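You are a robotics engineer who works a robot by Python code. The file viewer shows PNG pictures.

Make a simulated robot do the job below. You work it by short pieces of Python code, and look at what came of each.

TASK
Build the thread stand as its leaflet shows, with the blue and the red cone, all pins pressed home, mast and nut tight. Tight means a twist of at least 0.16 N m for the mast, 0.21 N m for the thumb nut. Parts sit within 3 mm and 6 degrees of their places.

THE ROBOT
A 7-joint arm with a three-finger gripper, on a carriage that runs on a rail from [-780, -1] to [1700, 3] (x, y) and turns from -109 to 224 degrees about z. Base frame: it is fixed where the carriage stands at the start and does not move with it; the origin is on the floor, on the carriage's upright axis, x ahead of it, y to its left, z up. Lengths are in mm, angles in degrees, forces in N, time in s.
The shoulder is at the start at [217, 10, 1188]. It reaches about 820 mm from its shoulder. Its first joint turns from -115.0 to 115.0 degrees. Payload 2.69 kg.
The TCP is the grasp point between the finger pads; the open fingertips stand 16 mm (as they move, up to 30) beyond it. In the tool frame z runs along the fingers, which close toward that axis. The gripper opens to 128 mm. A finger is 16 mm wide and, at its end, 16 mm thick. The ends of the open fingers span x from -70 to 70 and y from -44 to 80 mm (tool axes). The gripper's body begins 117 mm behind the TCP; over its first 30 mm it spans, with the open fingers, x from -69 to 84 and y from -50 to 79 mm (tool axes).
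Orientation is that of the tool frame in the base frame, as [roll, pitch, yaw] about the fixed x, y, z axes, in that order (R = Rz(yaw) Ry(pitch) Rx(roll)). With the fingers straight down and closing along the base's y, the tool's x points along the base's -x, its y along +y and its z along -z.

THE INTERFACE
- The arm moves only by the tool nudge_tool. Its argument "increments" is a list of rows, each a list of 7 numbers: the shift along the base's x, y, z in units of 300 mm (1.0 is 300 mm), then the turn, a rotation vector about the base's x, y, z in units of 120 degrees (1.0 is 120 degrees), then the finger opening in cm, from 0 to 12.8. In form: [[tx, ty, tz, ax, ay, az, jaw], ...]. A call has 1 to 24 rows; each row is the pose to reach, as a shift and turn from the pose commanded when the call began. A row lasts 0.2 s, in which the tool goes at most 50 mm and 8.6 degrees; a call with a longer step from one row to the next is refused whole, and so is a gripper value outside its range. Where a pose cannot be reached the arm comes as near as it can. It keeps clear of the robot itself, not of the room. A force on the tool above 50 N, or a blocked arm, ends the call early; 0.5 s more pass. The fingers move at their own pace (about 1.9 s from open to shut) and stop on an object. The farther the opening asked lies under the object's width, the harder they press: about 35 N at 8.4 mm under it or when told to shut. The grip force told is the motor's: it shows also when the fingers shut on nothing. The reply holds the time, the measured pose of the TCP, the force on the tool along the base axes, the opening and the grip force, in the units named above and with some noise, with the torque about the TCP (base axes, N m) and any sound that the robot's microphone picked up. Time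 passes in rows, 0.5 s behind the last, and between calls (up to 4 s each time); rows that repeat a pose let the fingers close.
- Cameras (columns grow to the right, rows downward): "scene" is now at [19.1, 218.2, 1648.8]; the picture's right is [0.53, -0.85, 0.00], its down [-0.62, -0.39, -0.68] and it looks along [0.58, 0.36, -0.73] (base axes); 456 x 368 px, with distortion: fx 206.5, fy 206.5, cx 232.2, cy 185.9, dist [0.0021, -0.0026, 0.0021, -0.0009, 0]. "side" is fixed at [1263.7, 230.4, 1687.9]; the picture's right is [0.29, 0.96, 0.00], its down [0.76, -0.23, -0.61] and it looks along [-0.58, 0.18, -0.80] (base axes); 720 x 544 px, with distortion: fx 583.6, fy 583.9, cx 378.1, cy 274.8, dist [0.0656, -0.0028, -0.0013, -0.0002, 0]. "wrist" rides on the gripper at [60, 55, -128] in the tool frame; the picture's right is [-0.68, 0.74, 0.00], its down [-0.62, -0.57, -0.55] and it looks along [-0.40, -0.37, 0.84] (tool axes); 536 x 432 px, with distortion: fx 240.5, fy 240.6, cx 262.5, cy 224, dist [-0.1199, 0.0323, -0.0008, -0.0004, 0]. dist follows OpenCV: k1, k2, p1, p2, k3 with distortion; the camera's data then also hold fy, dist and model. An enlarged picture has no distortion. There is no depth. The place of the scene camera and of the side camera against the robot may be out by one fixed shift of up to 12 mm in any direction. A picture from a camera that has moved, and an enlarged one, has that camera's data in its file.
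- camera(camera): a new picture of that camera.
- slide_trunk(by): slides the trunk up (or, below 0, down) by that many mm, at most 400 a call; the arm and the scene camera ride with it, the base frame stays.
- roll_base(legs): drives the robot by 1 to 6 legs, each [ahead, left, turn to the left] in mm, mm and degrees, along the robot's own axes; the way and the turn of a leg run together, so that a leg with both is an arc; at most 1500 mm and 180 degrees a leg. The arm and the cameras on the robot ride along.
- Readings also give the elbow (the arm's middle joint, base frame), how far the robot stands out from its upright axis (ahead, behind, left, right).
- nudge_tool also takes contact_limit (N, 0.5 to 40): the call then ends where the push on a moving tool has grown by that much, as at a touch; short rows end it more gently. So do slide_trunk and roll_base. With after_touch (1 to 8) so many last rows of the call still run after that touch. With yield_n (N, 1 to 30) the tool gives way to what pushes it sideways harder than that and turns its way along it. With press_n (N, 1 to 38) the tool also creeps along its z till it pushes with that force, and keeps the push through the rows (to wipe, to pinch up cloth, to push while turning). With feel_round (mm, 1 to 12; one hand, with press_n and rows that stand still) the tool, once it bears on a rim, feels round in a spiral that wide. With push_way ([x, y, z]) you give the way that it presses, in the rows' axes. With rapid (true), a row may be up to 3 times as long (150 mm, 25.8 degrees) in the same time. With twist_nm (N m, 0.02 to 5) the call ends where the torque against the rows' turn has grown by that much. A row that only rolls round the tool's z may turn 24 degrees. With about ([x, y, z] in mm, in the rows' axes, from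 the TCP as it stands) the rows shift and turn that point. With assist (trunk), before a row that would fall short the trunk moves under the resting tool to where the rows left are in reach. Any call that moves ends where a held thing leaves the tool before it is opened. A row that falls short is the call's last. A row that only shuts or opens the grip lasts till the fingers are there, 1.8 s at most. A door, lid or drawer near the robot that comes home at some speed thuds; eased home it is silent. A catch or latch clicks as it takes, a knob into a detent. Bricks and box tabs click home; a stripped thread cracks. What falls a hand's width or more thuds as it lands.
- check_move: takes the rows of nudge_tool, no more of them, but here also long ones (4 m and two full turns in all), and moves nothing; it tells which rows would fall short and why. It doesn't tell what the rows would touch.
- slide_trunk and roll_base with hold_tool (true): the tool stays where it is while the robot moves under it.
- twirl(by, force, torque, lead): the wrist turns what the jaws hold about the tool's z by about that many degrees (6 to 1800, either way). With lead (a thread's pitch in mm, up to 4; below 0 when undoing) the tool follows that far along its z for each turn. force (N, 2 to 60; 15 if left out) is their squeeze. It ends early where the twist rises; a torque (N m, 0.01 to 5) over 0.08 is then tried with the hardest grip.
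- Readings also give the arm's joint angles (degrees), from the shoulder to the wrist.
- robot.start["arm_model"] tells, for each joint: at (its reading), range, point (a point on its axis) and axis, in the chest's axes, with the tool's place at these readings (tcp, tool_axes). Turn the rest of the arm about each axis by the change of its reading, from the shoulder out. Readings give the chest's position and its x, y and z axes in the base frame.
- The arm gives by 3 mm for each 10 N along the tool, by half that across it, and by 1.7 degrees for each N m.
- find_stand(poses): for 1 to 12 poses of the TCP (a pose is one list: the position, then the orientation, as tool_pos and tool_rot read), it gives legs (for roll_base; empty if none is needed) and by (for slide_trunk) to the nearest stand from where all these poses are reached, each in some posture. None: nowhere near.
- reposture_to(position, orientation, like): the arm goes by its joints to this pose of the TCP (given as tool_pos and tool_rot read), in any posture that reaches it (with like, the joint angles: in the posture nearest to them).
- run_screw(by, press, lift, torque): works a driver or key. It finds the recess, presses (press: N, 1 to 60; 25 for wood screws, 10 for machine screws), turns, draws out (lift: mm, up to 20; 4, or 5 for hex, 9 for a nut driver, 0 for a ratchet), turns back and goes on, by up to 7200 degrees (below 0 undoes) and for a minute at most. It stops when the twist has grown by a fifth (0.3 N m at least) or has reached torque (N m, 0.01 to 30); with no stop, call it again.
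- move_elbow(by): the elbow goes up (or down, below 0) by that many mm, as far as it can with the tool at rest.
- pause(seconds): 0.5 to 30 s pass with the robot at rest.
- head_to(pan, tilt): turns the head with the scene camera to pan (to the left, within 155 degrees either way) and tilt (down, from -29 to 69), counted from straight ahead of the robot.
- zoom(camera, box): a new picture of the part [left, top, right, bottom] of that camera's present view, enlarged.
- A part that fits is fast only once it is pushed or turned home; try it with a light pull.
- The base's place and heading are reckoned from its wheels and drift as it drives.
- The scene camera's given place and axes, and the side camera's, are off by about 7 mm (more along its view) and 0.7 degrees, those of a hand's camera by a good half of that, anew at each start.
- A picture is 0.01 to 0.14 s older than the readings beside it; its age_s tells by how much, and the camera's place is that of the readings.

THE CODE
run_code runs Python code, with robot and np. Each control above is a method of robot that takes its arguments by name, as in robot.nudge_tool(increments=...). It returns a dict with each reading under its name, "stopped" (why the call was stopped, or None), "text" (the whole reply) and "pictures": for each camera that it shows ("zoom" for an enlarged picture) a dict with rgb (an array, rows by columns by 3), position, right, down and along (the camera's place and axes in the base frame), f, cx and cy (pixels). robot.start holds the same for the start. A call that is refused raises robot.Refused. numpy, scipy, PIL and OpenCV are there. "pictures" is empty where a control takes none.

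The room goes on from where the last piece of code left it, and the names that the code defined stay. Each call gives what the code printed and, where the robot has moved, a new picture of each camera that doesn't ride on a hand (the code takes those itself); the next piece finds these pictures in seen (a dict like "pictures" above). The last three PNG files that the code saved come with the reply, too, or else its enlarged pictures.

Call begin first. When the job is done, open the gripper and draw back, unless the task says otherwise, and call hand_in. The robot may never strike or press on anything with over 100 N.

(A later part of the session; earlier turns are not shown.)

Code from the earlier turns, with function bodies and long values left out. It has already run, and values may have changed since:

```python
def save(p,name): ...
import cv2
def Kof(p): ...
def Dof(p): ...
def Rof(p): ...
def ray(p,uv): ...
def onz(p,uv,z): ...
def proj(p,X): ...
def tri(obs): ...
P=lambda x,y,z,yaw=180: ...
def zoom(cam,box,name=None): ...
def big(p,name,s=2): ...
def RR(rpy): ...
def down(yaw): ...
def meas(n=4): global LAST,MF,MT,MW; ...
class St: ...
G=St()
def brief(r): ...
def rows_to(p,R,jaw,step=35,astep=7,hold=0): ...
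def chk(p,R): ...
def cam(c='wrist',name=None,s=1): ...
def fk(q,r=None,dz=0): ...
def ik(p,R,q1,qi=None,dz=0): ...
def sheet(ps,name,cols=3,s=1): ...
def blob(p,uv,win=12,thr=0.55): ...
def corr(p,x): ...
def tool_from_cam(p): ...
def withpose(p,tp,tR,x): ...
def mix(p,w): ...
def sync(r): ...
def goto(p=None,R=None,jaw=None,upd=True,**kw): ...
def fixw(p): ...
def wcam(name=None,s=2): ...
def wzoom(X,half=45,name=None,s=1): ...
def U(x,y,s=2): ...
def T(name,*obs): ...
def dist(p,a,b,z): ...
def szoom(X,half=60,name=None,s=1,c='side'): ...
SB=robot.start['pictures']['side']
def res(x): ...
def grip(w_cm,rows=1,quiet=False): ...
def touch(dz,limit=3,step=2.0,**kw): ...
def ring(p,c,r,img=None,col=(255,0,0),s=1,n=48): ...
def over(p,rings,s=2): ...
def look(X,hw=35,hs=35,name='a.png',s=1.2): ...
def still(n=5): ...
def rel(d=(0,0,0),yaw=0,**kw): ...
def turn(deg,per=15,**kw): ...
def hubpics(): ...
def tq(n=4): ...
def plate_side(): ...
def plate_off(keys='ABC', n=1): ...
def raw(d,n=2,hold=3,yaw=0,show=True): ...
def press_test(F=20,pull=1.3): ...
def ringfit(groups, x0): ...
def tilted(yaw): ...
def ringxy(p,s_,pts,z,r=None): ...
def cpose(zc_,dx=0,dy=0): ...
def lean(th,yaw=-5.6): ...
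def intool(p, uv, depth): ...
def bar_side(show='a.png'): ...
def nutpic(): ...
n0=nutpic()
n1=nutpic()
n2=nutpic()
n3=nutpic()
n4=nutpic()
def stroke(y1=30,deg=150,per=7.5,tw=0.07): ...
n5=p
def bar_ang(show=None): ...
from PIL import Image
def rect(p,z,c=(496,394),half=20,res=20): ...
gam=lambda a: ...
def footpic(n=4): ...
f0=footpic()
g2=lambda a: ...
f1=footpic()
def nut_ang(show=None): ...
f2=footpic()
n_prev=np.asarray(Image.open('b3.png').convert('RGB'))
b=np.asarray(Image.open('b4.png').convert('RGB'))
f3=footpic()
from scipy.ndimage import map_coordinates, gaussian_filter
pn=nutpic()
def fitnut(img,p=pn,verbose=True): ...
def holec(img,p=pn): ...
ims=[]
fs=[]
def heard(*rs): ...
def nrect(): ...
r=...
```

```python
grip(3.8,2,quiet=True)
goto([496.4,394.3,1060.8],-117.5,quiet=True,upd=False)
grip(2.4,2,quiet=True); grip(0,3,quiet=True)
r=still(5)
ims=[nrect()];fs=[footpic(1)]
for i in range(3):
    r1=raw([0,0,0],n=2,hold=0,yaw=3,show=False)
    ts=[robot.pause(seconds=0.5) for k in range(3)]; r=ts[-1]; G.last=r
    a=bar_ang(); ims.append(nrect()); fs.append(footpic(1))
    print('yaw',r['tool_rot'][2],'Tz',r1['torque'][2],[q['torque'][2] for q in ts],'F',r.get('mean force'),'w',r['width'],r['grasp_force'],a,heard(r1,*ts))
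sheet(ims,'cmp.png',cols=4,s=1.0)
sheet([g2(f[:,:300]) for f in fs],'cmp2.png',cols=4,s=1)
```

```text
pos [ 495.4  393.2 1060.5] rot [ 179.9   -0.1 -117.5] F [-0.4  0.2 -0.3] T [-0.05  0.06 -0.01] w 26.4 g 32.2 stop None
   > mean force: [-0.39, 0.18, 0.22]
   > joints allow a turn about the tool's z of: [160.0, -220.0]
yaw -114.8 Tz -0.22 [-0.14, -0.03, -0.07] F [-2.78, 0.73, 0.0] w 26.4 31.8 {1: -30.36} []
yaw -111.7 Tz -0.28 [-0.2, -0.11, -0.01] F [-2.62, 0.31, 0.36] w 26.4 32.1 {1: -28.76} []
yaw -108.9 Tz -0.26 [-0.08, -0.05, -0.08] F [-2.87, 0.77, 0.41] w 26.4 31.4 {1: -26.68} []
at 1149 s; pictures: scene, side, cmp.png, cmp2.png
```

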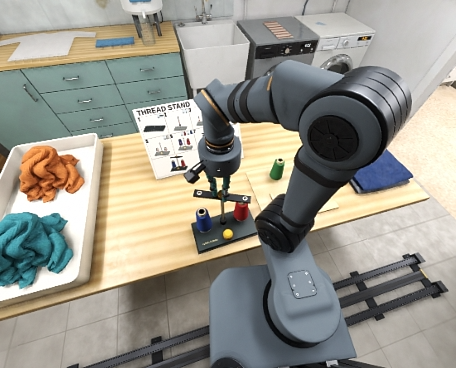

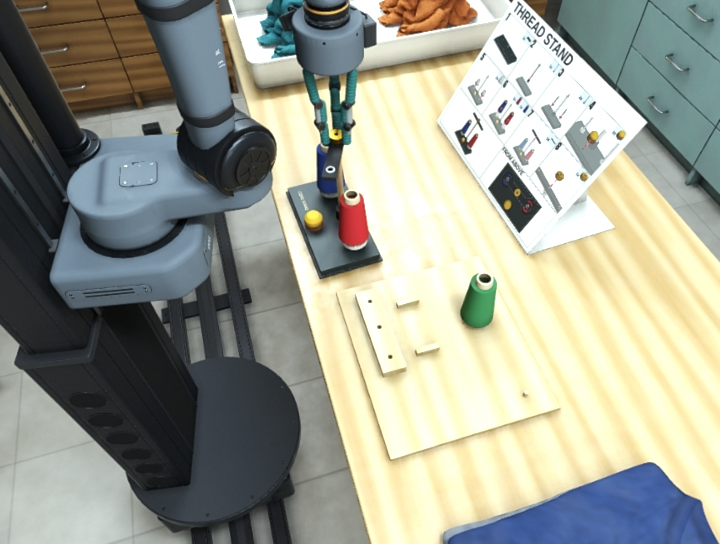

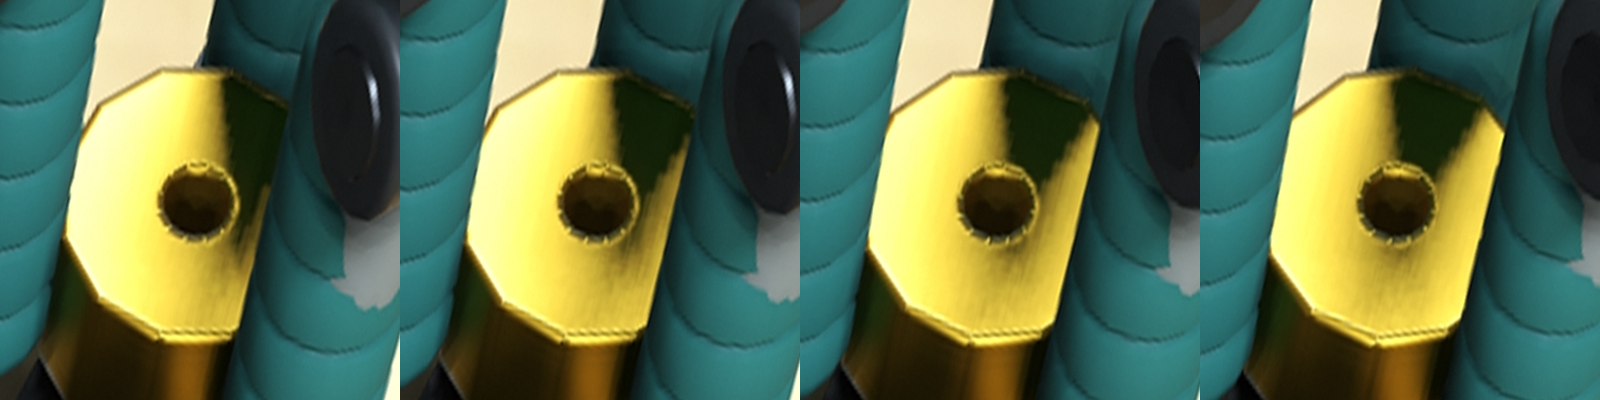

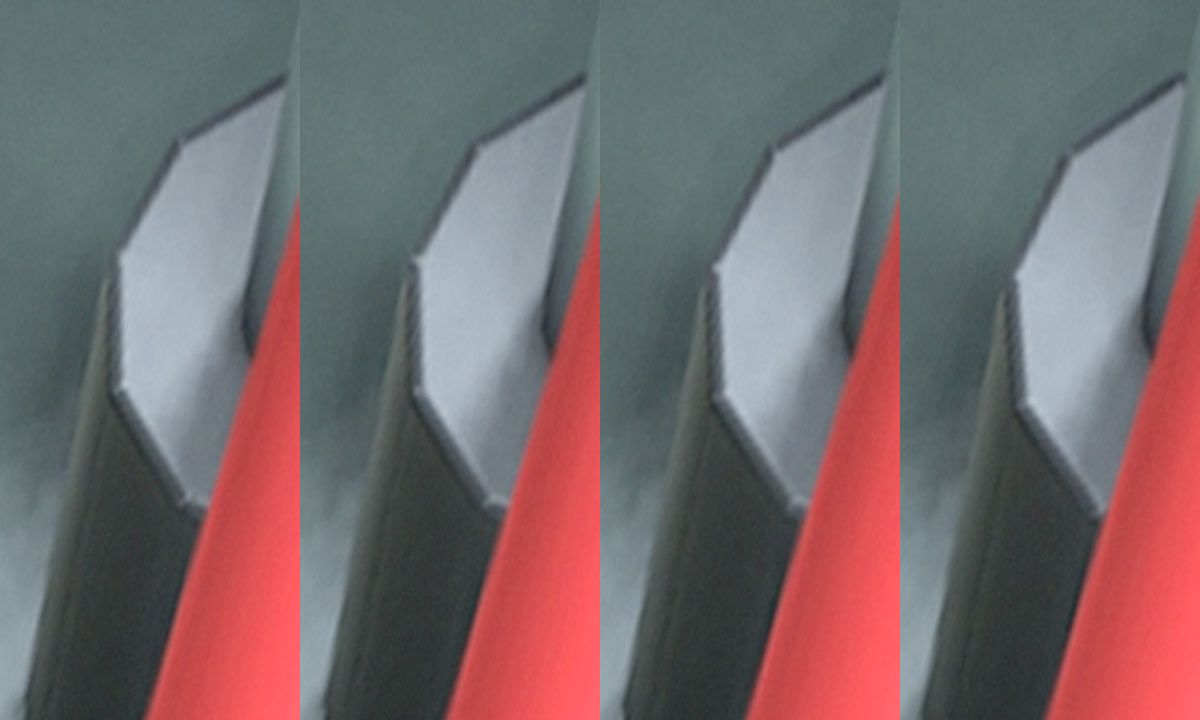

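```python
def polar(f,c=(365,313),th=np.arange(130,250,0.25),rs=np.arange(215,285,1.0)):
    g=gaussian_filter(np.asarray(f,float).mean(2),1.5)
    TH,RS=np.meshgrid(np.radians(th),rs)
    P=map_coordinates(g,[c[1]+RS*np.sin(TH),c[0]+RS*np.cos(TH)],order=1)
    return np.gradient(P,axis=0)
PREF=polar(f1)
def foot_ang(f=None):
    # degrees, + = counter-clockwise from the state after tightening, modulo 30
    f=footpic(2) if f is None else f
    P=polar(f); a,b=120,400; best=[]
    for s in range(-64,65):
        A=PREF[:,a:b]; B=P[:,a+s:b+s]
        best.append((A*B).sum()/np.sqrt((A*A).sum()*(B*B).sum()))
    k=int(np.argmax(best)); return -(k-64)*0.25, round(best[k],2)
print([foot_ang(f) for f in [f0,f1,f2,f3]+fs])
for i in range(6):
    r1=raw([0,0,0],n=2,hold=0,yaw=-2,show=False)
    ts=[robot.pause(seconds=0.5) for k in range(2)]; r=ts[-1]; G.last=r
    print('yaw',r['tool_rot'][2],'Tz',r1['torque'][2],[q['torque'][2] for q in ts],'F',r.get('mean force'),'w',r['width'],bar_ang(),foot_ang(),heard(r1,*ts))
    if r1['torque'][2]>0.42: break
```

```text
[(0.0, np.float64(1.0)), (0.0, np.float64(1.0)), (-5.0, np.float64(0.94)), (-4.75, np.float64(0.94)), (-4.75, np.float64(0.94)), (-3.75, np.float64(0.95)), (-2.5, np.float64(0.96)), (-0.5, np.float64(0.97))]
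yaw -110.1 Tz 0.28 [0.16, 0.21] F [-2.4, 0.75, 0.02] w 26.4 {1: -27.7} (-1.75, np.float64(0.97)) []
yaw -112.6 Tz 0.31 [0.23, 0.16] F [-0.45, 0.3, 0.12] w 26.4 {1: -29.57} (-3.25, np.float64(0.95)) []
yaw -114.5 Tz 0.3 [0.24, 0.19] F [0.04, 0.04, 0.77] w 26.4 {1: -31.13} (-5.0, np.float64(0.94)) []
yaw -116.6 Tz 0.39 [0.31, 0.2] F [-0.96, -1.81, -0.17] w 26.4 {1: -31.2} (-4.75, np.float64(0.93)) []
yaw -118.4 Tz 0.39 [0.2, 0.23] F [-0.25, 0.29, -0.22] w 26.4 {1: -31.58} (-4.75, np.float64(0.94)) []
yaw -120.0 Tz 0.46 [0.43, 0.35] F [0.17, -0.08, 0.69] w 25.8 {1: -31.62} (-5.0, np.float64(0.94)) []
at 1161 s; pictures: scene, side, 1557_zoom.png, 1558_zoom.png, 1559_zoom.png
```

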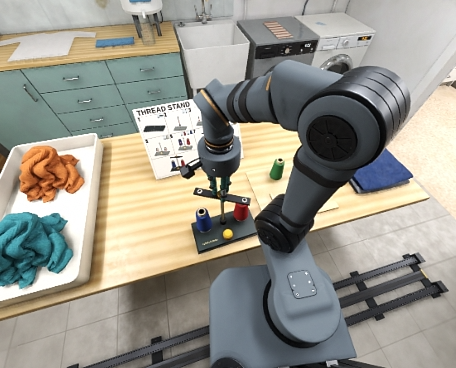

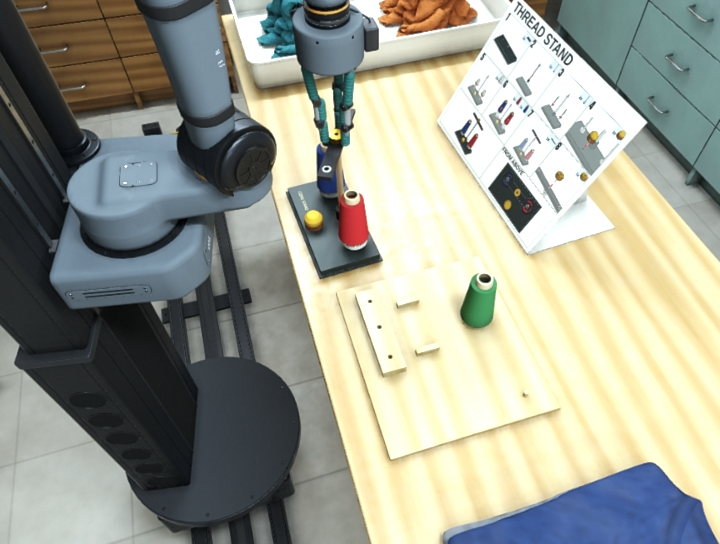

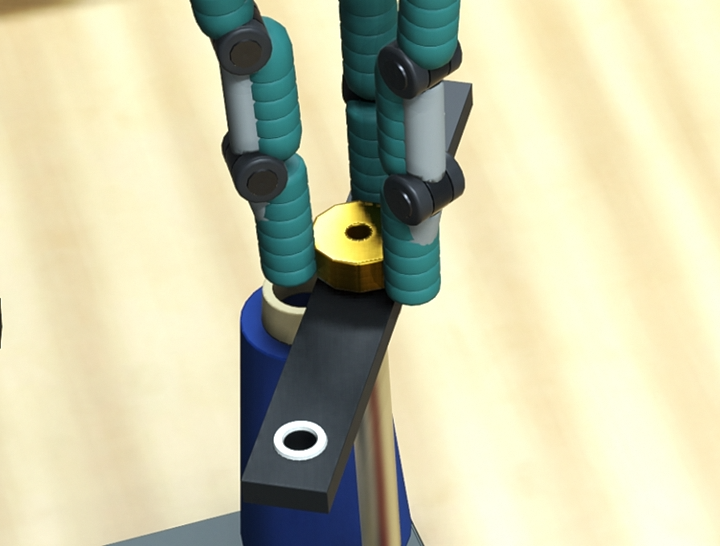

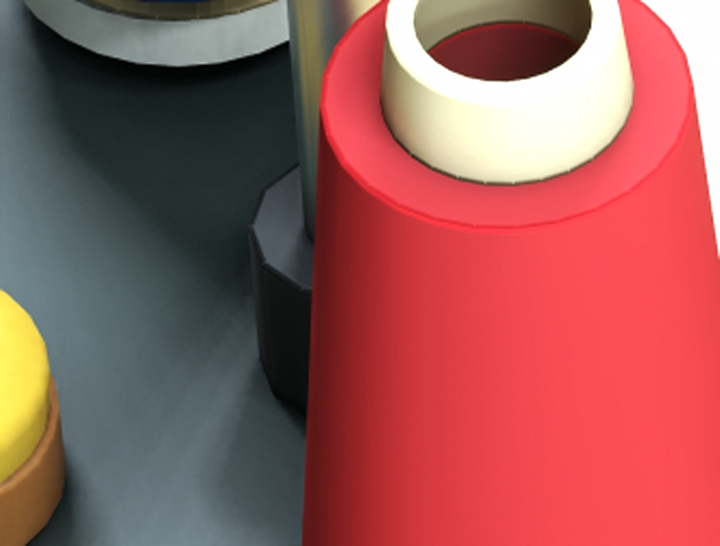

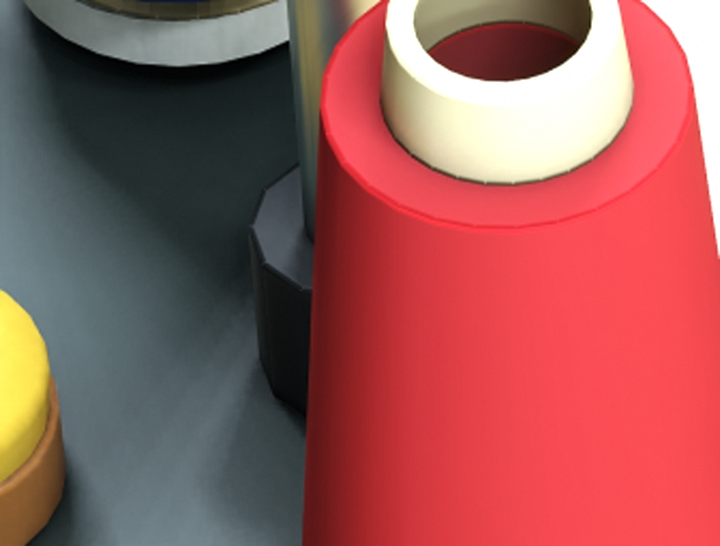

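```python
print(onz(SB,(437,124),820.5),onz(SB,(528,251),820.5))
raw([0,0,0],n=1,hold=1,yaw=0.6)
grip(3.8,2,quiet=True)
rel((0,0,45),quiet=True)
print(bar_ang(),foot_ang())
AX=np.array([496,393.8])
def rz(v,a):
    c,s=np.cos(np.radians(a)),np.sin(np.radians(a)); return np.array([c*v[0]-s*v[1],s*v[0]+c*v[1]])
def pushpose(b,gap,z):
    # pose for a counter-clockwise push on the left end; b = bar error angle, gap = mm short of touch
    d=b+7.8
    xy=AX+rz([-94,37.2+gap],d)
    return [xy[0],xy[1],z], -177.3+d
pp,yw=pushpose(-31.3,8,1106); print(pp,yw)
goto(pp,yw,jaw=3.8)
goto(pp[:2]+[1075],yw)
r=touch(1049-G.p[2],limit=3,step=3)
szoom([460,420,1030],60,'a.png',1.3)
```

```text
[251.53 682.32 820.5 ] [660.09 716.07 820.5 ]
  raw [0. 0. 0.] cmd z 1060.8 pos [495.3, 393.8, 1061.1] F [-1.9, 0.9, -0.7] T [0.1, -0.08, 0.08]  []
{1: -31.57} (-4.75, np.float64(0.94))
[np.float64(427.8198109232195), np.float64(472.7335278411808), 1106] -200.8
pos [ 426.7  473.1 1107.3] rot [179.9   0.  158.6] F [-0.8  0.   0.6] T [ 0.   -0.03 -0.04] w 38.2 g 0.1 stop None
   > joints allow a turn about the tool's z of: [70.0, -290.0]
   err [-1.12  0.37  1.3 ] [ 0.09 -0.04 -0.6 ] q [-23.6 -12.3   3.9 103.5 -25.1  86.1 112. ]
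pos [ 427.9  472.8 1075.3] rot [179.7  -0.2 158.8] F [ 0.5  0.5 -0.7] T [0.04 0.01 0.05] w 38.2 g 0.0 stop None
   > joints allow a turn about the tool's z of: [60.0, -300.0]
   err [0.08 0.07 0.3 ] [ 0.35  0.08 -0.4 ] q [-23.9 -11.9   4.9 110.  -21.6  76.6 115.1]
pos [ 427.6  473.3 1047.8] rot [179.8  -0.1 158.8] F [-0.2 -0.2 -0.2] T [-0.02 -0.01 -0.01] w 38.2 g 0.3 stop None
   > joints allow a turn about the tool's z of: [60.0, -300.0]
at 1169 s; pictures: scene, side, a.png
```

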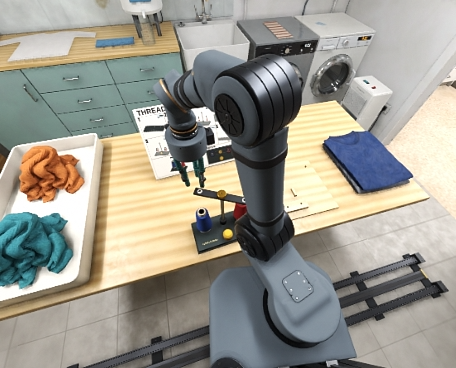

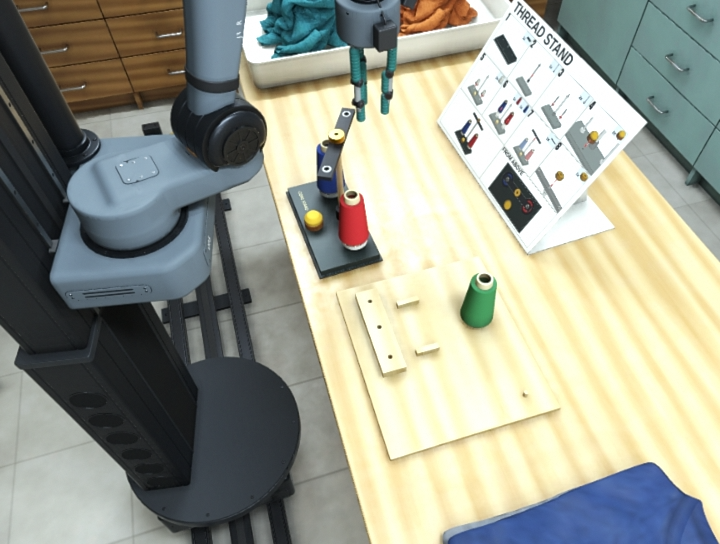

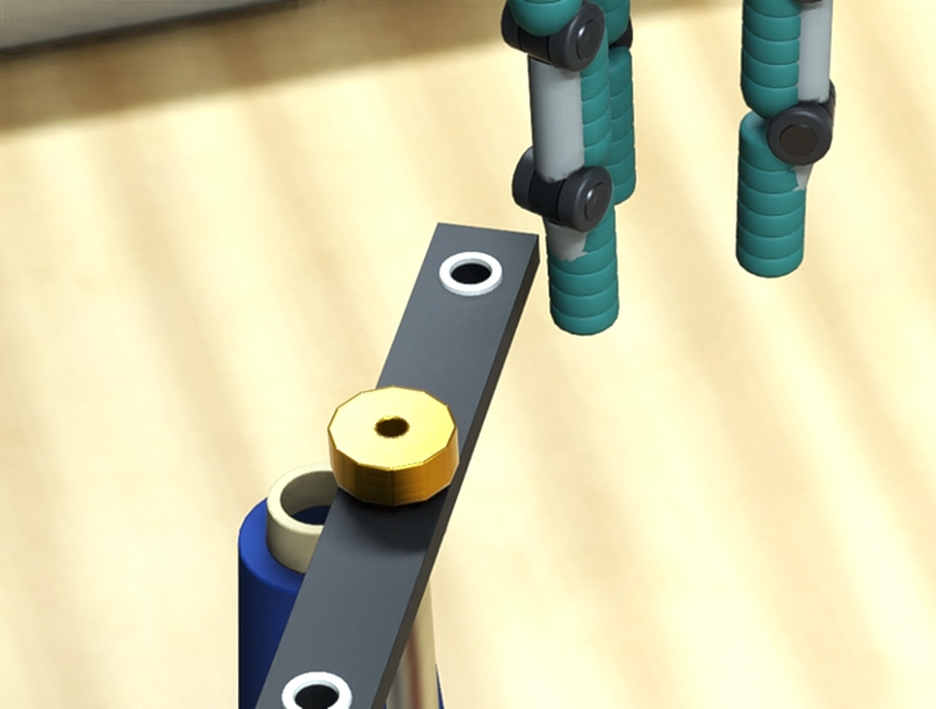

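```python
def nut_a(p=None):
    # nut's corner phase in degrees (mod 30), from the top face's outline
    p=nutpic() if p is None else p
    im=rect(p,1042.6,c=(495.2,394.47),half=20,res=15).astype(float)
    g=gaussian_filter(im,(1.2,1.2,0))
    m=((im[...,2]<120)&(np.hypot(*(np.mgrid[:600,:600]-300))<70)); yy,xx=np.nonzero(m); c=(xx.mean(),yy.mean())
    E=np.sqrt(sum(np.gradient(g[...,k],axis=0)**2+np.gradient(g[...,k],axis=1)**2 for k in range(3)))
    E=np.minimum(E,np.percentile(E,97))
    best=[]
    for ph in np.arange(0,30,0.25):
        s=[]
        for R_ in (203,205,207):
            a=np.radians(ph+30*np.arange(13)); V=np.stack([np.sin(a),np.cos(a)],1)*R_
            t=np.linspace(0,1,20)[:,None,None]; P=(V[:-1]*(1-t)+V[1:]*t).reshape(-1,2)
            s.append(map_coordinates(E,[c[1]+P[:,1],c[0]+P[:,0]],order=1).mean())
        best.append(max(s))
    return float(np.argmax(best)*0.25)
print('nut',nut_a())
def pushstep(mm,b):
    d=rz([0,-mm],b+7.8); r=raw([d[0],d[1],0],n=2,hold=3,show=False)
    F=np.array(r.get('mean force',r['ft_force'])); a=bar_ang()
    print('F',F,'|F| %.2f'%np.hypot(*F[:2]),'bar',a,'foot',foot_ang(),'nut',nut_a(),heard(r),r['stopped'] or '')
    return F,a
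pushstep(5,-31.3)
for i in range(8):
    F,a=pushstep(1.2,-30)
    if np.linalg.norm(F)>6.5 or a[1]>-27.5: break
szoom([460,420,1030],60,'a.png',1.3)
```

```text
nut 14.5
F [-0.23  0.06  0.02] |F| 0.24 bar {1: -31.56, -1: -31.55} foot (-4.75, np.float64(0.94)) nut 14.25 [] 
F [ 0.03 -0.07  0.28] |F| 0.08 bar {1: -31.57, -1: -31.57} foot (-4.75, np.float64(0.94)) nut 15.0 [] 
F [-0.02  1.4  -0.21] |F| 1.40 bar {1: -31.39, -1: -31.22} foot (-4.75, np.float64(0.94)) nut 14.25 [] 
F [ 1.32  1.77 -0.06] |F| 2.21 bar {1: -30.94, -1: -30.67} foot (-5.0, np.float64(0.94)) nut 14.75 [] 
F [1.11 2.07 0.27] |F| 2.35 bar {1: -30.11, -1: -29.77} foot (-5.0, np.float64(0.94)) nut 15.0 [] 
F [1.46 1.95 0.52] |F| 2.44 bar {1: -29.17, -1: -28.76} foot (-5.0, np.float64(0.94)) nut 15.5 [] 
F [1.24 1.85 0.91] |F| 2.23 bar {1: -28.42, -1: -28.06} foot (-5.0, np.float64(0.94)) nut 16.25 [] 
F [ 1.5   2.45 -0.08] |F| 2.87 bar {1: -27.59, -1: -27.19} foot (-5.0, np.float64(0.94)) nut 18.75 [] 
F [ 1.15  1.64 -0.15] |F| 2.00 bar {1: -26.89, -1: -26.51} foot (-5.0, np.float64(0.94)) nut 17.25 []
at 1181 s; pictures: scene, side, a.png
```

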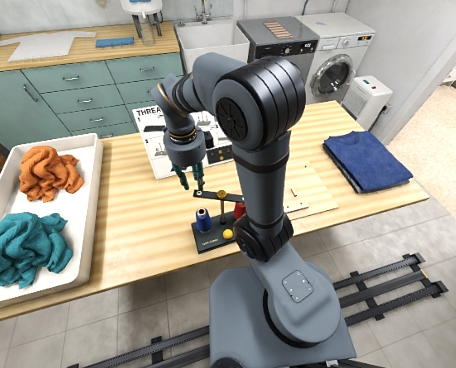

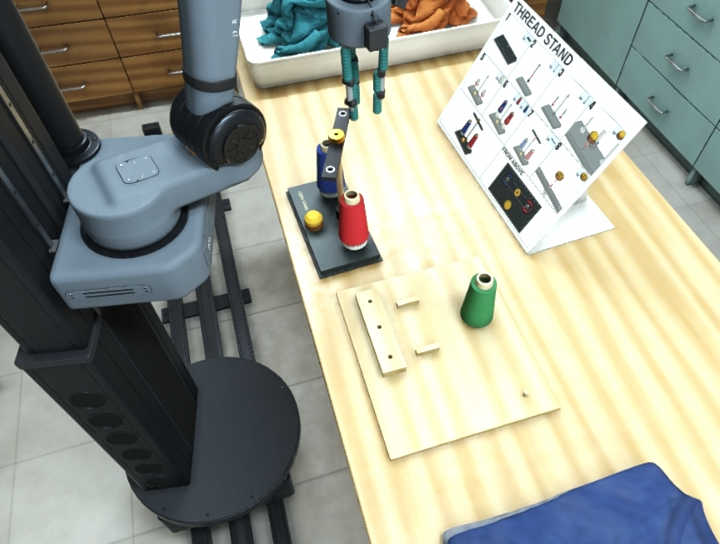

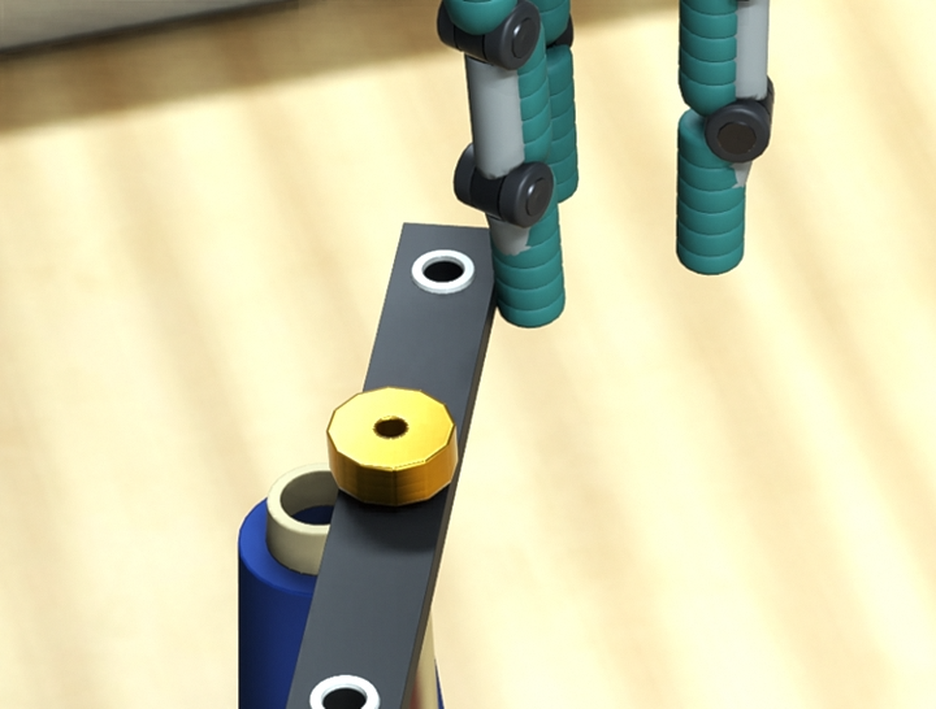

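```python
def arcstep(deg,n=2,hold=2,show=True):
    v=G.p[:2]-AX; d=rz(v,deg)-v
    r=raw([d[0],d[1],0],n=n,hold=hold,yaw=deg,show=False)
    F=np.array(r.get('mean force',r['ft_force'])); a=bar_ang(); fa=foot_ang()[0]; na=nut_a()
    if show: print('F',F,'|F| %.2f'%np.hypot(*F[:2]),'bar',a,'foot',fa,'nut',na,heard(r),r['stopped'] or '')
    return F,np.mean(list(a.values())),fa,na
for i in range(14):
    F,b,fa,na=arcstep(2.5,n=3)
    if np.linalg.norm(F)>6.5 or fa>-3.5 or b>-3: break
szoom([470,400,1030],60,'a.png',1.3)
nut_ang('n.png')
```

```text
F [ 2.62  3.12 -0.01] |F| 4.07 bar {1: -25.61, -1: -25.15} foot -4.5 nut 20.5 [] 
F [2.21 3.11 0.12] |F| 3.82 bar {1: -22.74, -1: -22.24} foot -3.25 nut 16.75 []
at 1183 s; pictures: scene, side, a.png, n.png
```

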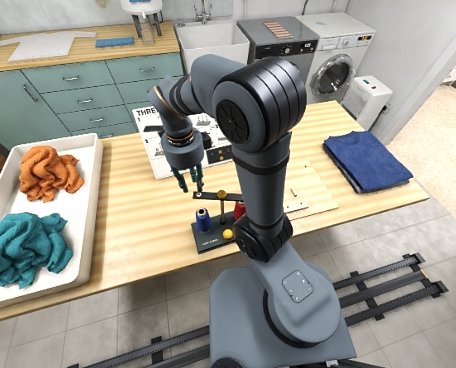

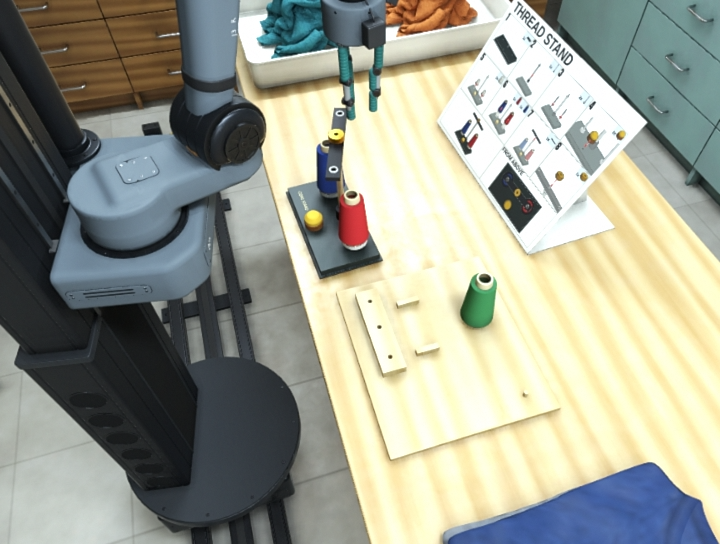

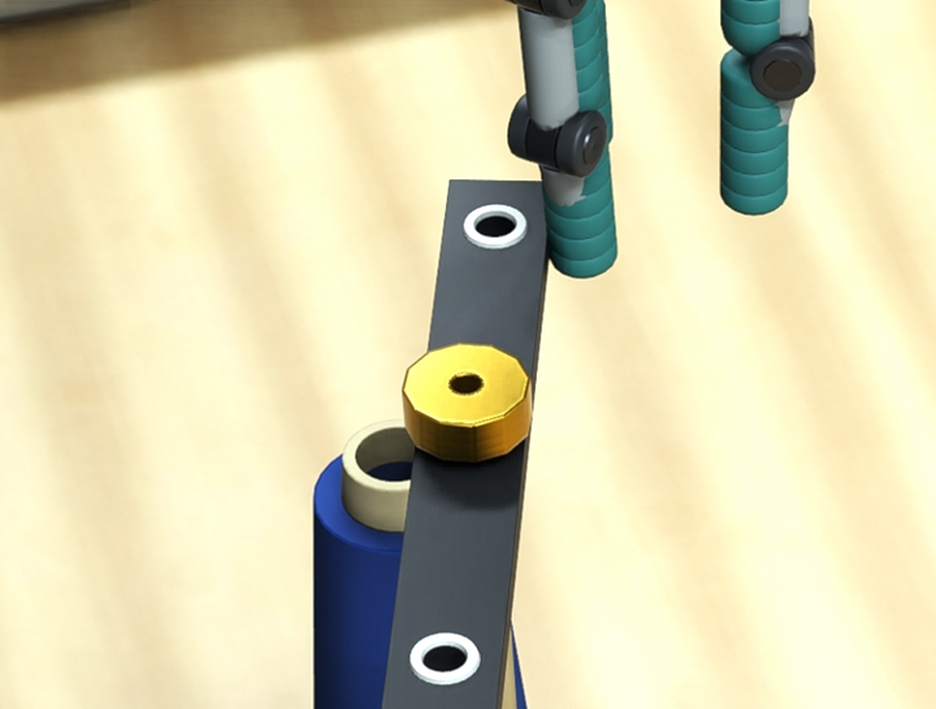

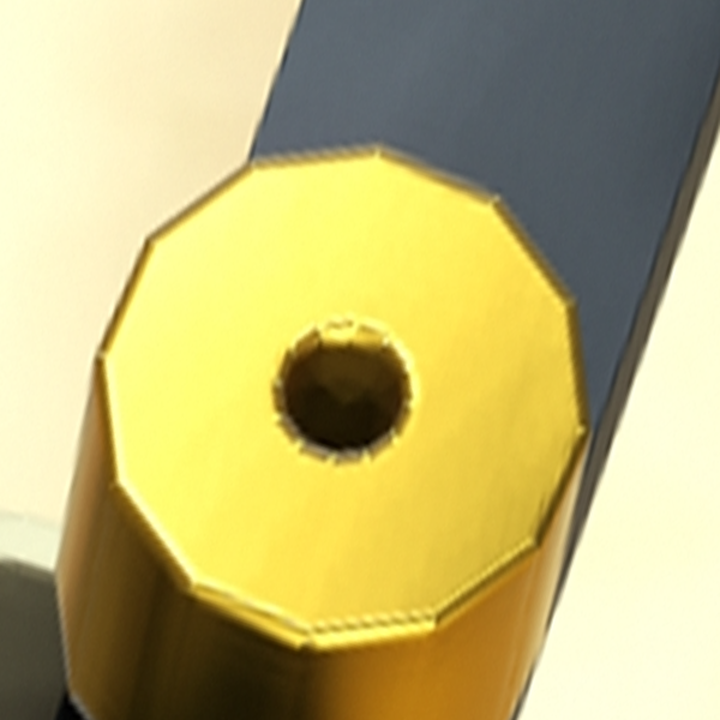

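```python
from scipy.optimize import minimize
def nut_a(p=None,full=False):
    p=nutpic() if p is None else p
    im=rect(p,1042.6,c=(495.2,394.47),half=20,res=15).astype(float)
    g=gaussian_filter(im,(1.5,1.5,0))
    # dark rim line: ridge measure
    L=g.mean(2); E=gaussian_filter(L,4)-L; E=np.clip(E,-10,12)
    m=((im[...,2]<120)&(np.hypot(*(np.mgrid[:600,:600]-300))<70)); yy,xx=np.nonzero(m); c0=(xx.mean(),yy.mean())
    t=np.linspace(0.03,0.97,24)[:,None,None]
    def sc(x):
        a=np.radians(x[0]+30*np.arange(13)); V=np.stack([np.sin(a),np.cos(a)],1)*x[3]
        P=(V[:-1]*(1-t)+V[1:]*t).reshape(-1,2); P=P[P[:,1]<70]
        return -map_coordinates(E,[x[2]+P[:,1],x[1]+P[:,0]],order=1).mean()
    cand=sorted((sc([ph,c0[0]+dx,c0[1]+dy,R_]),ph,c0[0]+dx,c0[1]+dy,R_) for ph in range(0,30,2) for dx in (-3,0,3) for dy in (-6,-3,0,3) for R_ in (203,206))
    res=min((minimize(sc,np.array(c[1:],float),method='Nelder-Mead',options=dict(initial_simplex=np.array(c[1:],float)+np.vstack([np.zeros(4),np.eye(4)]))) for c in cand[:3]),key=lambda r:r.fun)
    return (np.round(res.x,1),round(res.fun,1)) if full else round(float(res.x[0]%30),1)
print(nut_a(full=True),nut_a(pn,full=True))
for i in range(4):
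    F,b,fa,na=arcstep(2.0,n=20,hold=3)
    if np.linalg.norm(F)>5 or fa>-2.0 or b>-3: break
```

```text
(array([ 21.7, 290.4, 303.5, 205.1]), np.float64(-10.8)) (array([ 16.9, 294.7, 303.3, 205.6]), np.float64(-11.2))
F [0.25 1.59 0.48] |F| 1.61 bar {1: -19.54, -1: -19.17} foot -3.0 nut 24.5 [] 
F [ 0.08  0.76 -0.01] |F| 0.76 bar {1: -17.44, -1: -17.12} foot -3.0 nut 27.6 [] 
F [0.03 1.62 0.56] |F| 1.62 bar {1: -15.3, -1: -15.01} foot -3.25 nut 29.5 [] 
F [0.32 1.73 0.23] |F| 1.76 bar {1: -13.32, -1: -13.0} foot -3.25 nut 28.9 []
at 1202 s; pictures: scene, side, 1651_zoom.png, 1652_zoom.png, 1653_zoom.png
```

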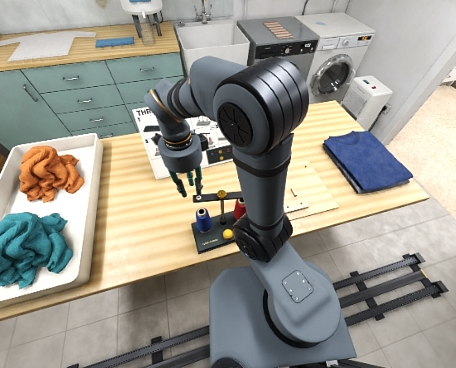

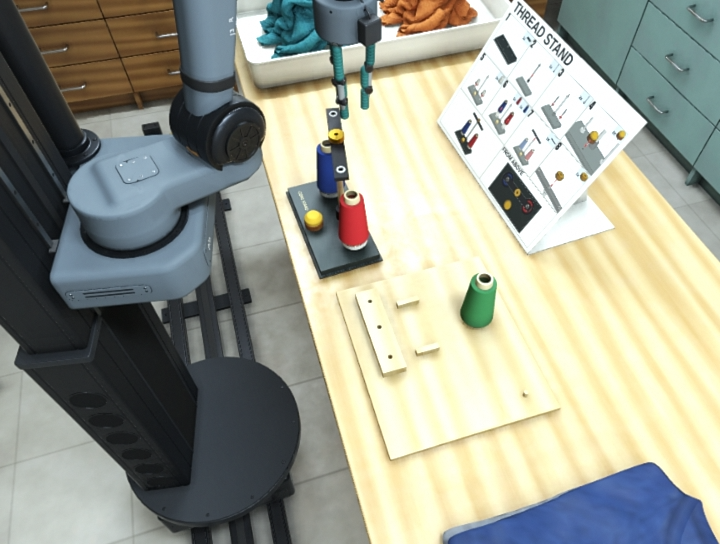

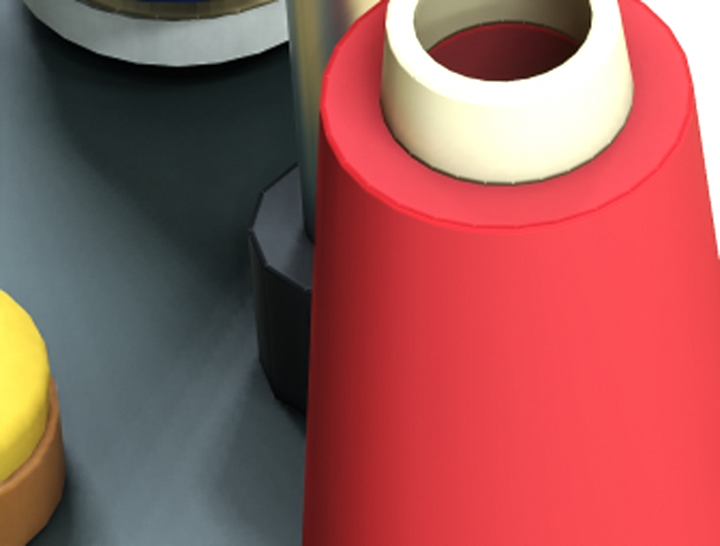

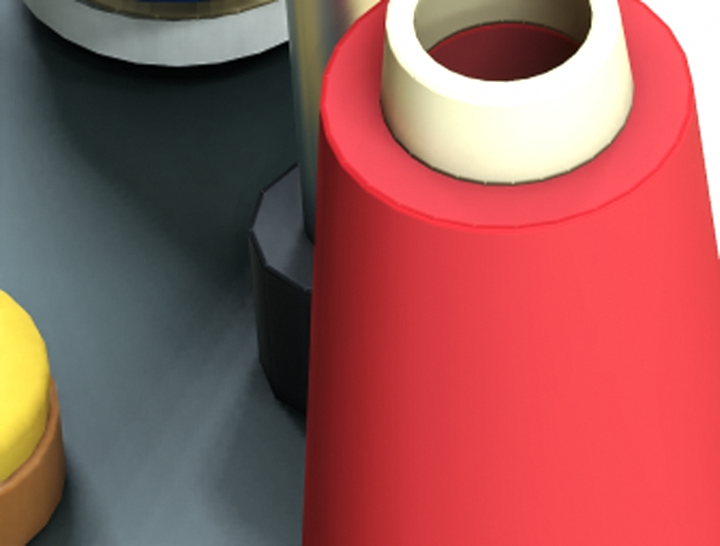

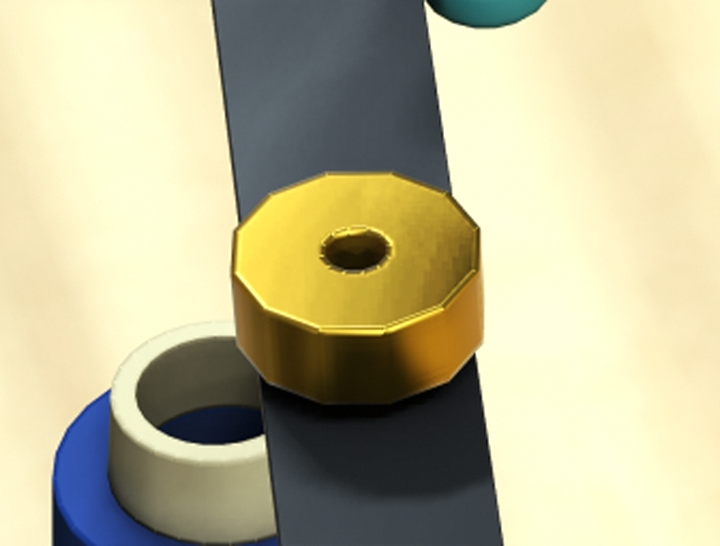

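```python
REC=[]
for i in range(14):
    F,b,fa,na=arcstep(2.6,n=21,hold=3); REC.append((b,fa,na))
    if np.linalg.norm(F)>5 or fa>-1.5 or b>19: break
bar_ang('a.png')
```

```text
F [0.09 1.61 0.22] |F| 1.61 bar {1: -10.9, -1: -10.5} foot -3.25 nut 0.7 [] 
F [0.32 1.79 0.43] |F| 1.82 bar {1: -8.3, -1: -7.8} foot -3.25 nut 2.6 [] 
F [-0.08  1.94  0.23] |F| 1.94 bar {1: -5.63, -1: -5.14} foot -3.25 nut 4.5 [] 
F [0.23 2.09 0.54] |F| 2.10 bar {1: -3.15, -1: -2.62} foot -3.25 nut 6.1 [] 
F [0.46 1.89 0.32] |F| 1.95 bar {1: -0.45, -1: 0.22} foot -3.25 nut 8.0 [] 
F [0.18 2.36 0.16] |F| 2.37 bar {1: 1.91, -1: 2.69} foot -3.25 nut 9.4 [] 
F [-0.19  1.94  0.2 ] |F| 1.95 bar {1: 4.53, -1: 5.45} foot -3.25 nut 11.0 [] 
F [-0.35  1.73  0.67] |F| 1.77 bar {1: 7.01, -1: 7.99} foot -3.25 nut 11.8 [] 
F [-0.18  1.42  0.39] |F| 1.43 bar {1: 9.42, -1: 10.49} foot -3.25 nut 14.0 [] 
F [-0.33  1.91  0.65] |F| 1.94 bar {1: 11.71, -1: 12.86} foot -3.5 nut 15.6 [] 
F [-0.52  1.28  0.2 ] |F| 1.38 bar {1: 14.26, -1: 15.5} foot -3.25 nut 15.9 [] 
F [-0.45  2.14  0.33] |F| 2.19 bar {1: 16.85, -1: 18.18} foot -3.25 nut 17.6 [] 
F [-0.63  1.43  0.74] |F| 1.56 bar {1: 19.29, -1: 20.63} foot -3.25 nut 19.7 []
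at 1266 s; pictures: scene, side, a.png
```

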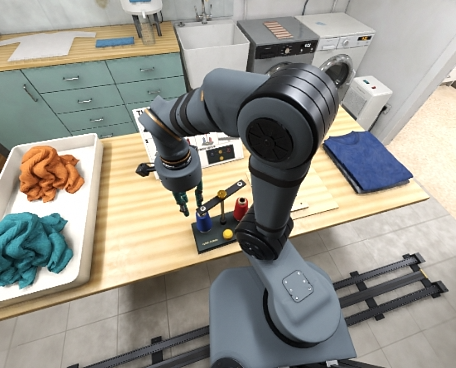

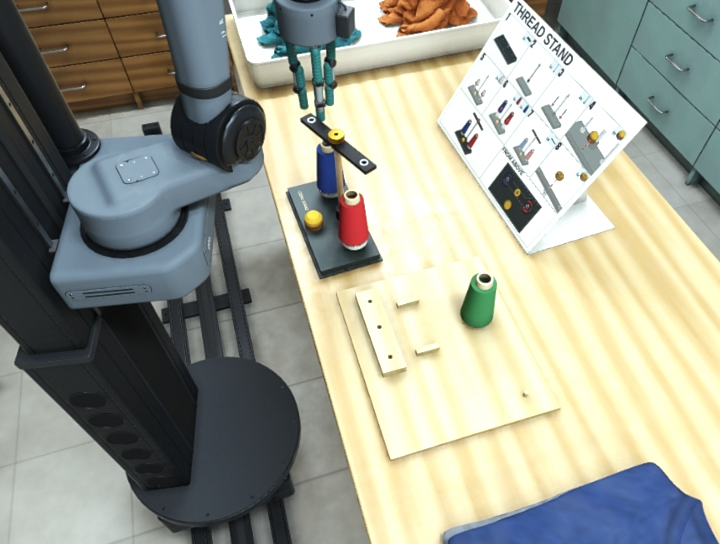

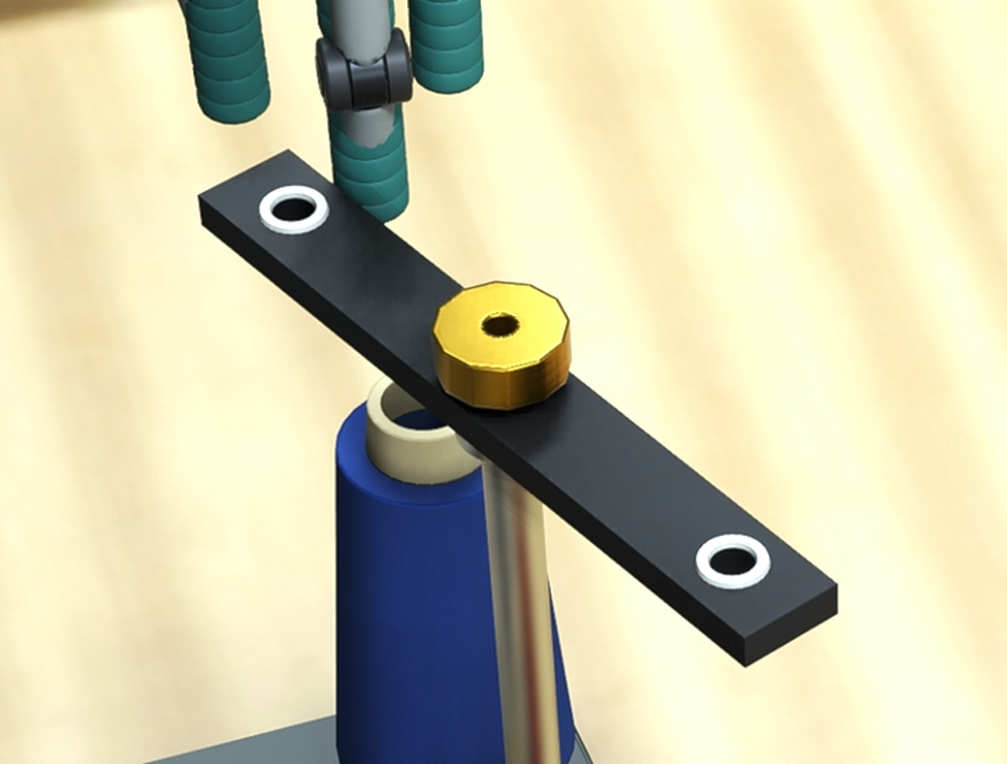

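```python
d=rz([0,8],27.8); raw([d[0],d[1],0],n=3,show=False)
rel((0,0,56),quiet=True)
print(bar_ang(),foot_ang(),nut_a(full=True))
goto([496.2,393.9,1105],-85.3,jaw=3.8,quiet=True)
print(bar_ang(),foot_ang(),nut_a(full=True))
goto([496.2,393.9,1075],-85.3,quiet=True)
r=touch(1060.6-G.p[2],limit=3,step=3)
grip(2.4,2,quiet=True); grip(0,3,quiet=True)
r=still(5)
ims=[nrect()]
for i in range(7):
    r1=raw([0,0,0],n=2,hold=0,yaw=-4,show=False)
    ts=[robot.pause(seconds=0.5) for k in range(2)]; r=ts[-1]; G.last=r
    ims.append(nrect())
    print('yaw',r['tool_rot'][2],'Tz',r1['torque'][2],[q['torque'][2] for q in ts],'F',r.get('mean force'),'w',r['width'],bar_ang(),foot_ang()[0],nut_a(),heard(r1,*ts))
    if r1['torque'][2]>0.45: break
sheet(ims,'cmp.png',cols=4,s=1.0)
```

```text
{1: 19.47, -1: 20.37} (-3.25, np.float64(0.95)) (array([ 19.4, 294.4, 302.3, 205. ]), np.float64(-11.5))
{1: 19.47, -1: 20.22} (-3.25, np.float64(0.95)) (array([ 19.4, 293.9, 300.9, 204.6]), np.float64(-11.8))
pos [ 497.1  394.  1061.6] rot [179.9  -0.1 -85.6] F [-0.8  0.1 -0.7] T [ 0.04  0.01 -0.05] w 38.2 g 0.1 stop None
   > joints allow a turn about the tool's z of: [190.0, -190.0]
pos [ 496.6  393.9 1061.5] rot [179.8   0.  -85.5] F [-0.8  0.3  0.1] T [-0.01  0.02  0.03] w 25.6 g 32.5 stop None
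   > mean force: [-0.22, -0.05, -0.03]
   > joints allow a turn about the tool's z of: [190.0, -190.0]
yaw -89.1 Tz 0.34 [0.22, 0.18] F [0.16, 0.58, -0.11] w 25.6 {1: 17.17, -1: 17.99} -5.0 15.8 []
yaw -93.2 Tz 0.47 [0.26, 0.16] F [-0.59, 0.45, 0.0] w 26.5 {1: 16.59, -1: 17.5} -5.0 15.1 []
at 1279 s; pictures: scene, side, cmp.png
```

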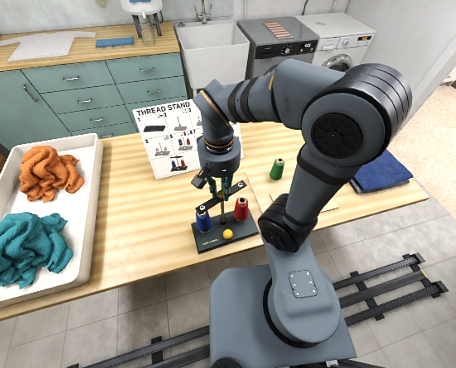

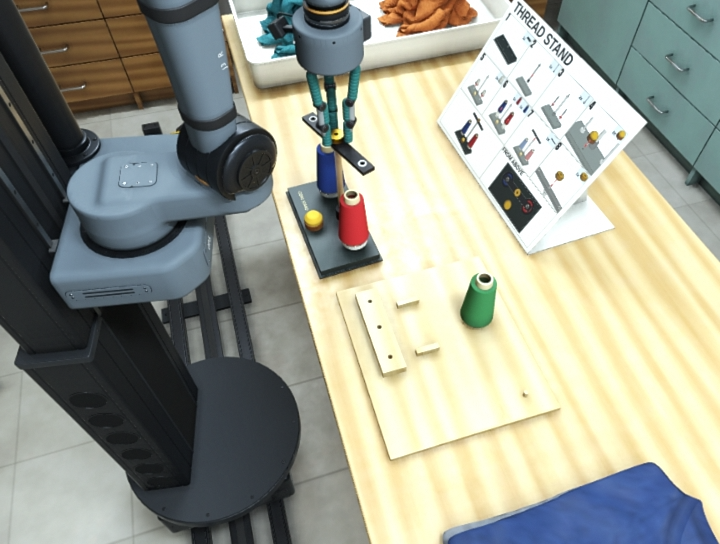

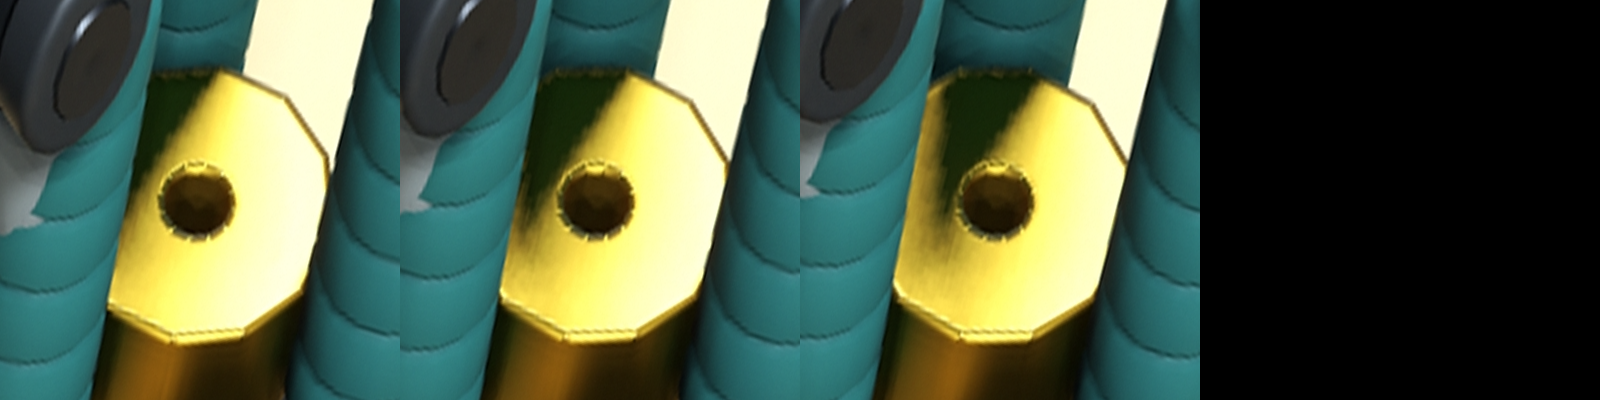

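```python
ims=[nrect()]; prev=None
for i in range(7):
    r1=raw([0,0,0],n=24,hold=0,yaw=-4.8,show=False)
    ts=[robot.pause(seconds=0.5) for k in range(1)]; r=ts[-1]; G.last=r
    ims.append(nrect()); a=bar_ang()
    print('yaw',r['tool_rot'][2],'Tz',r1['torque'][2],[q['torque'][2] for q in ts],'F',r.get('mean force'),'w',r['width'],a,foot_ang()[0],nut_a(),heard(r1,*ts))
    if r1['torque'][2]>0.48: break
sheet(ims,'cmp.png',cols=4,s=1.0)
```

```text
yaw -97.7 Tz 0.33 [0.22] F [-1.93, 1.01, 0.0] w 26.5 {1: 15.05} -5.0 11.4 []
yaw -102.4 Tz 0.3 [0.2] F [-0.14, 0.07, 0.32] w 26.5 {1: 13.51} -5.0 6.3 []
yaw -107.4 Tz 0.34 [0.23] F [-2.02, 0.7, 0.06] w 26.5 {1: 11.74} -5.0 1.3 []
yaw -112.1 Tz 0.39 [0.23] F [-0.04, 0.11, 0.46] w 26.5 {1: 10.28} -5.0 26.9 []
yaw -117.0 Tz 0.42 [0.24] F [-0.02, 0.11, 0.28] w 26.5 {1: 8.59} -5.0 21.9 []
yaw -121.7 Tz 0.38 [0.25] F [0.14, 0.15, 0.35] w 26.5 {1: 7.12} -5.0 17.5 []
yaw -125.9 Tz 0.56 [0.53] F [0.19, 0.03, 0.27] w 26.5 {1: 5.9} -5.0 14.3 []
at 1317 s; pictures: scene, side, cmp.png
```

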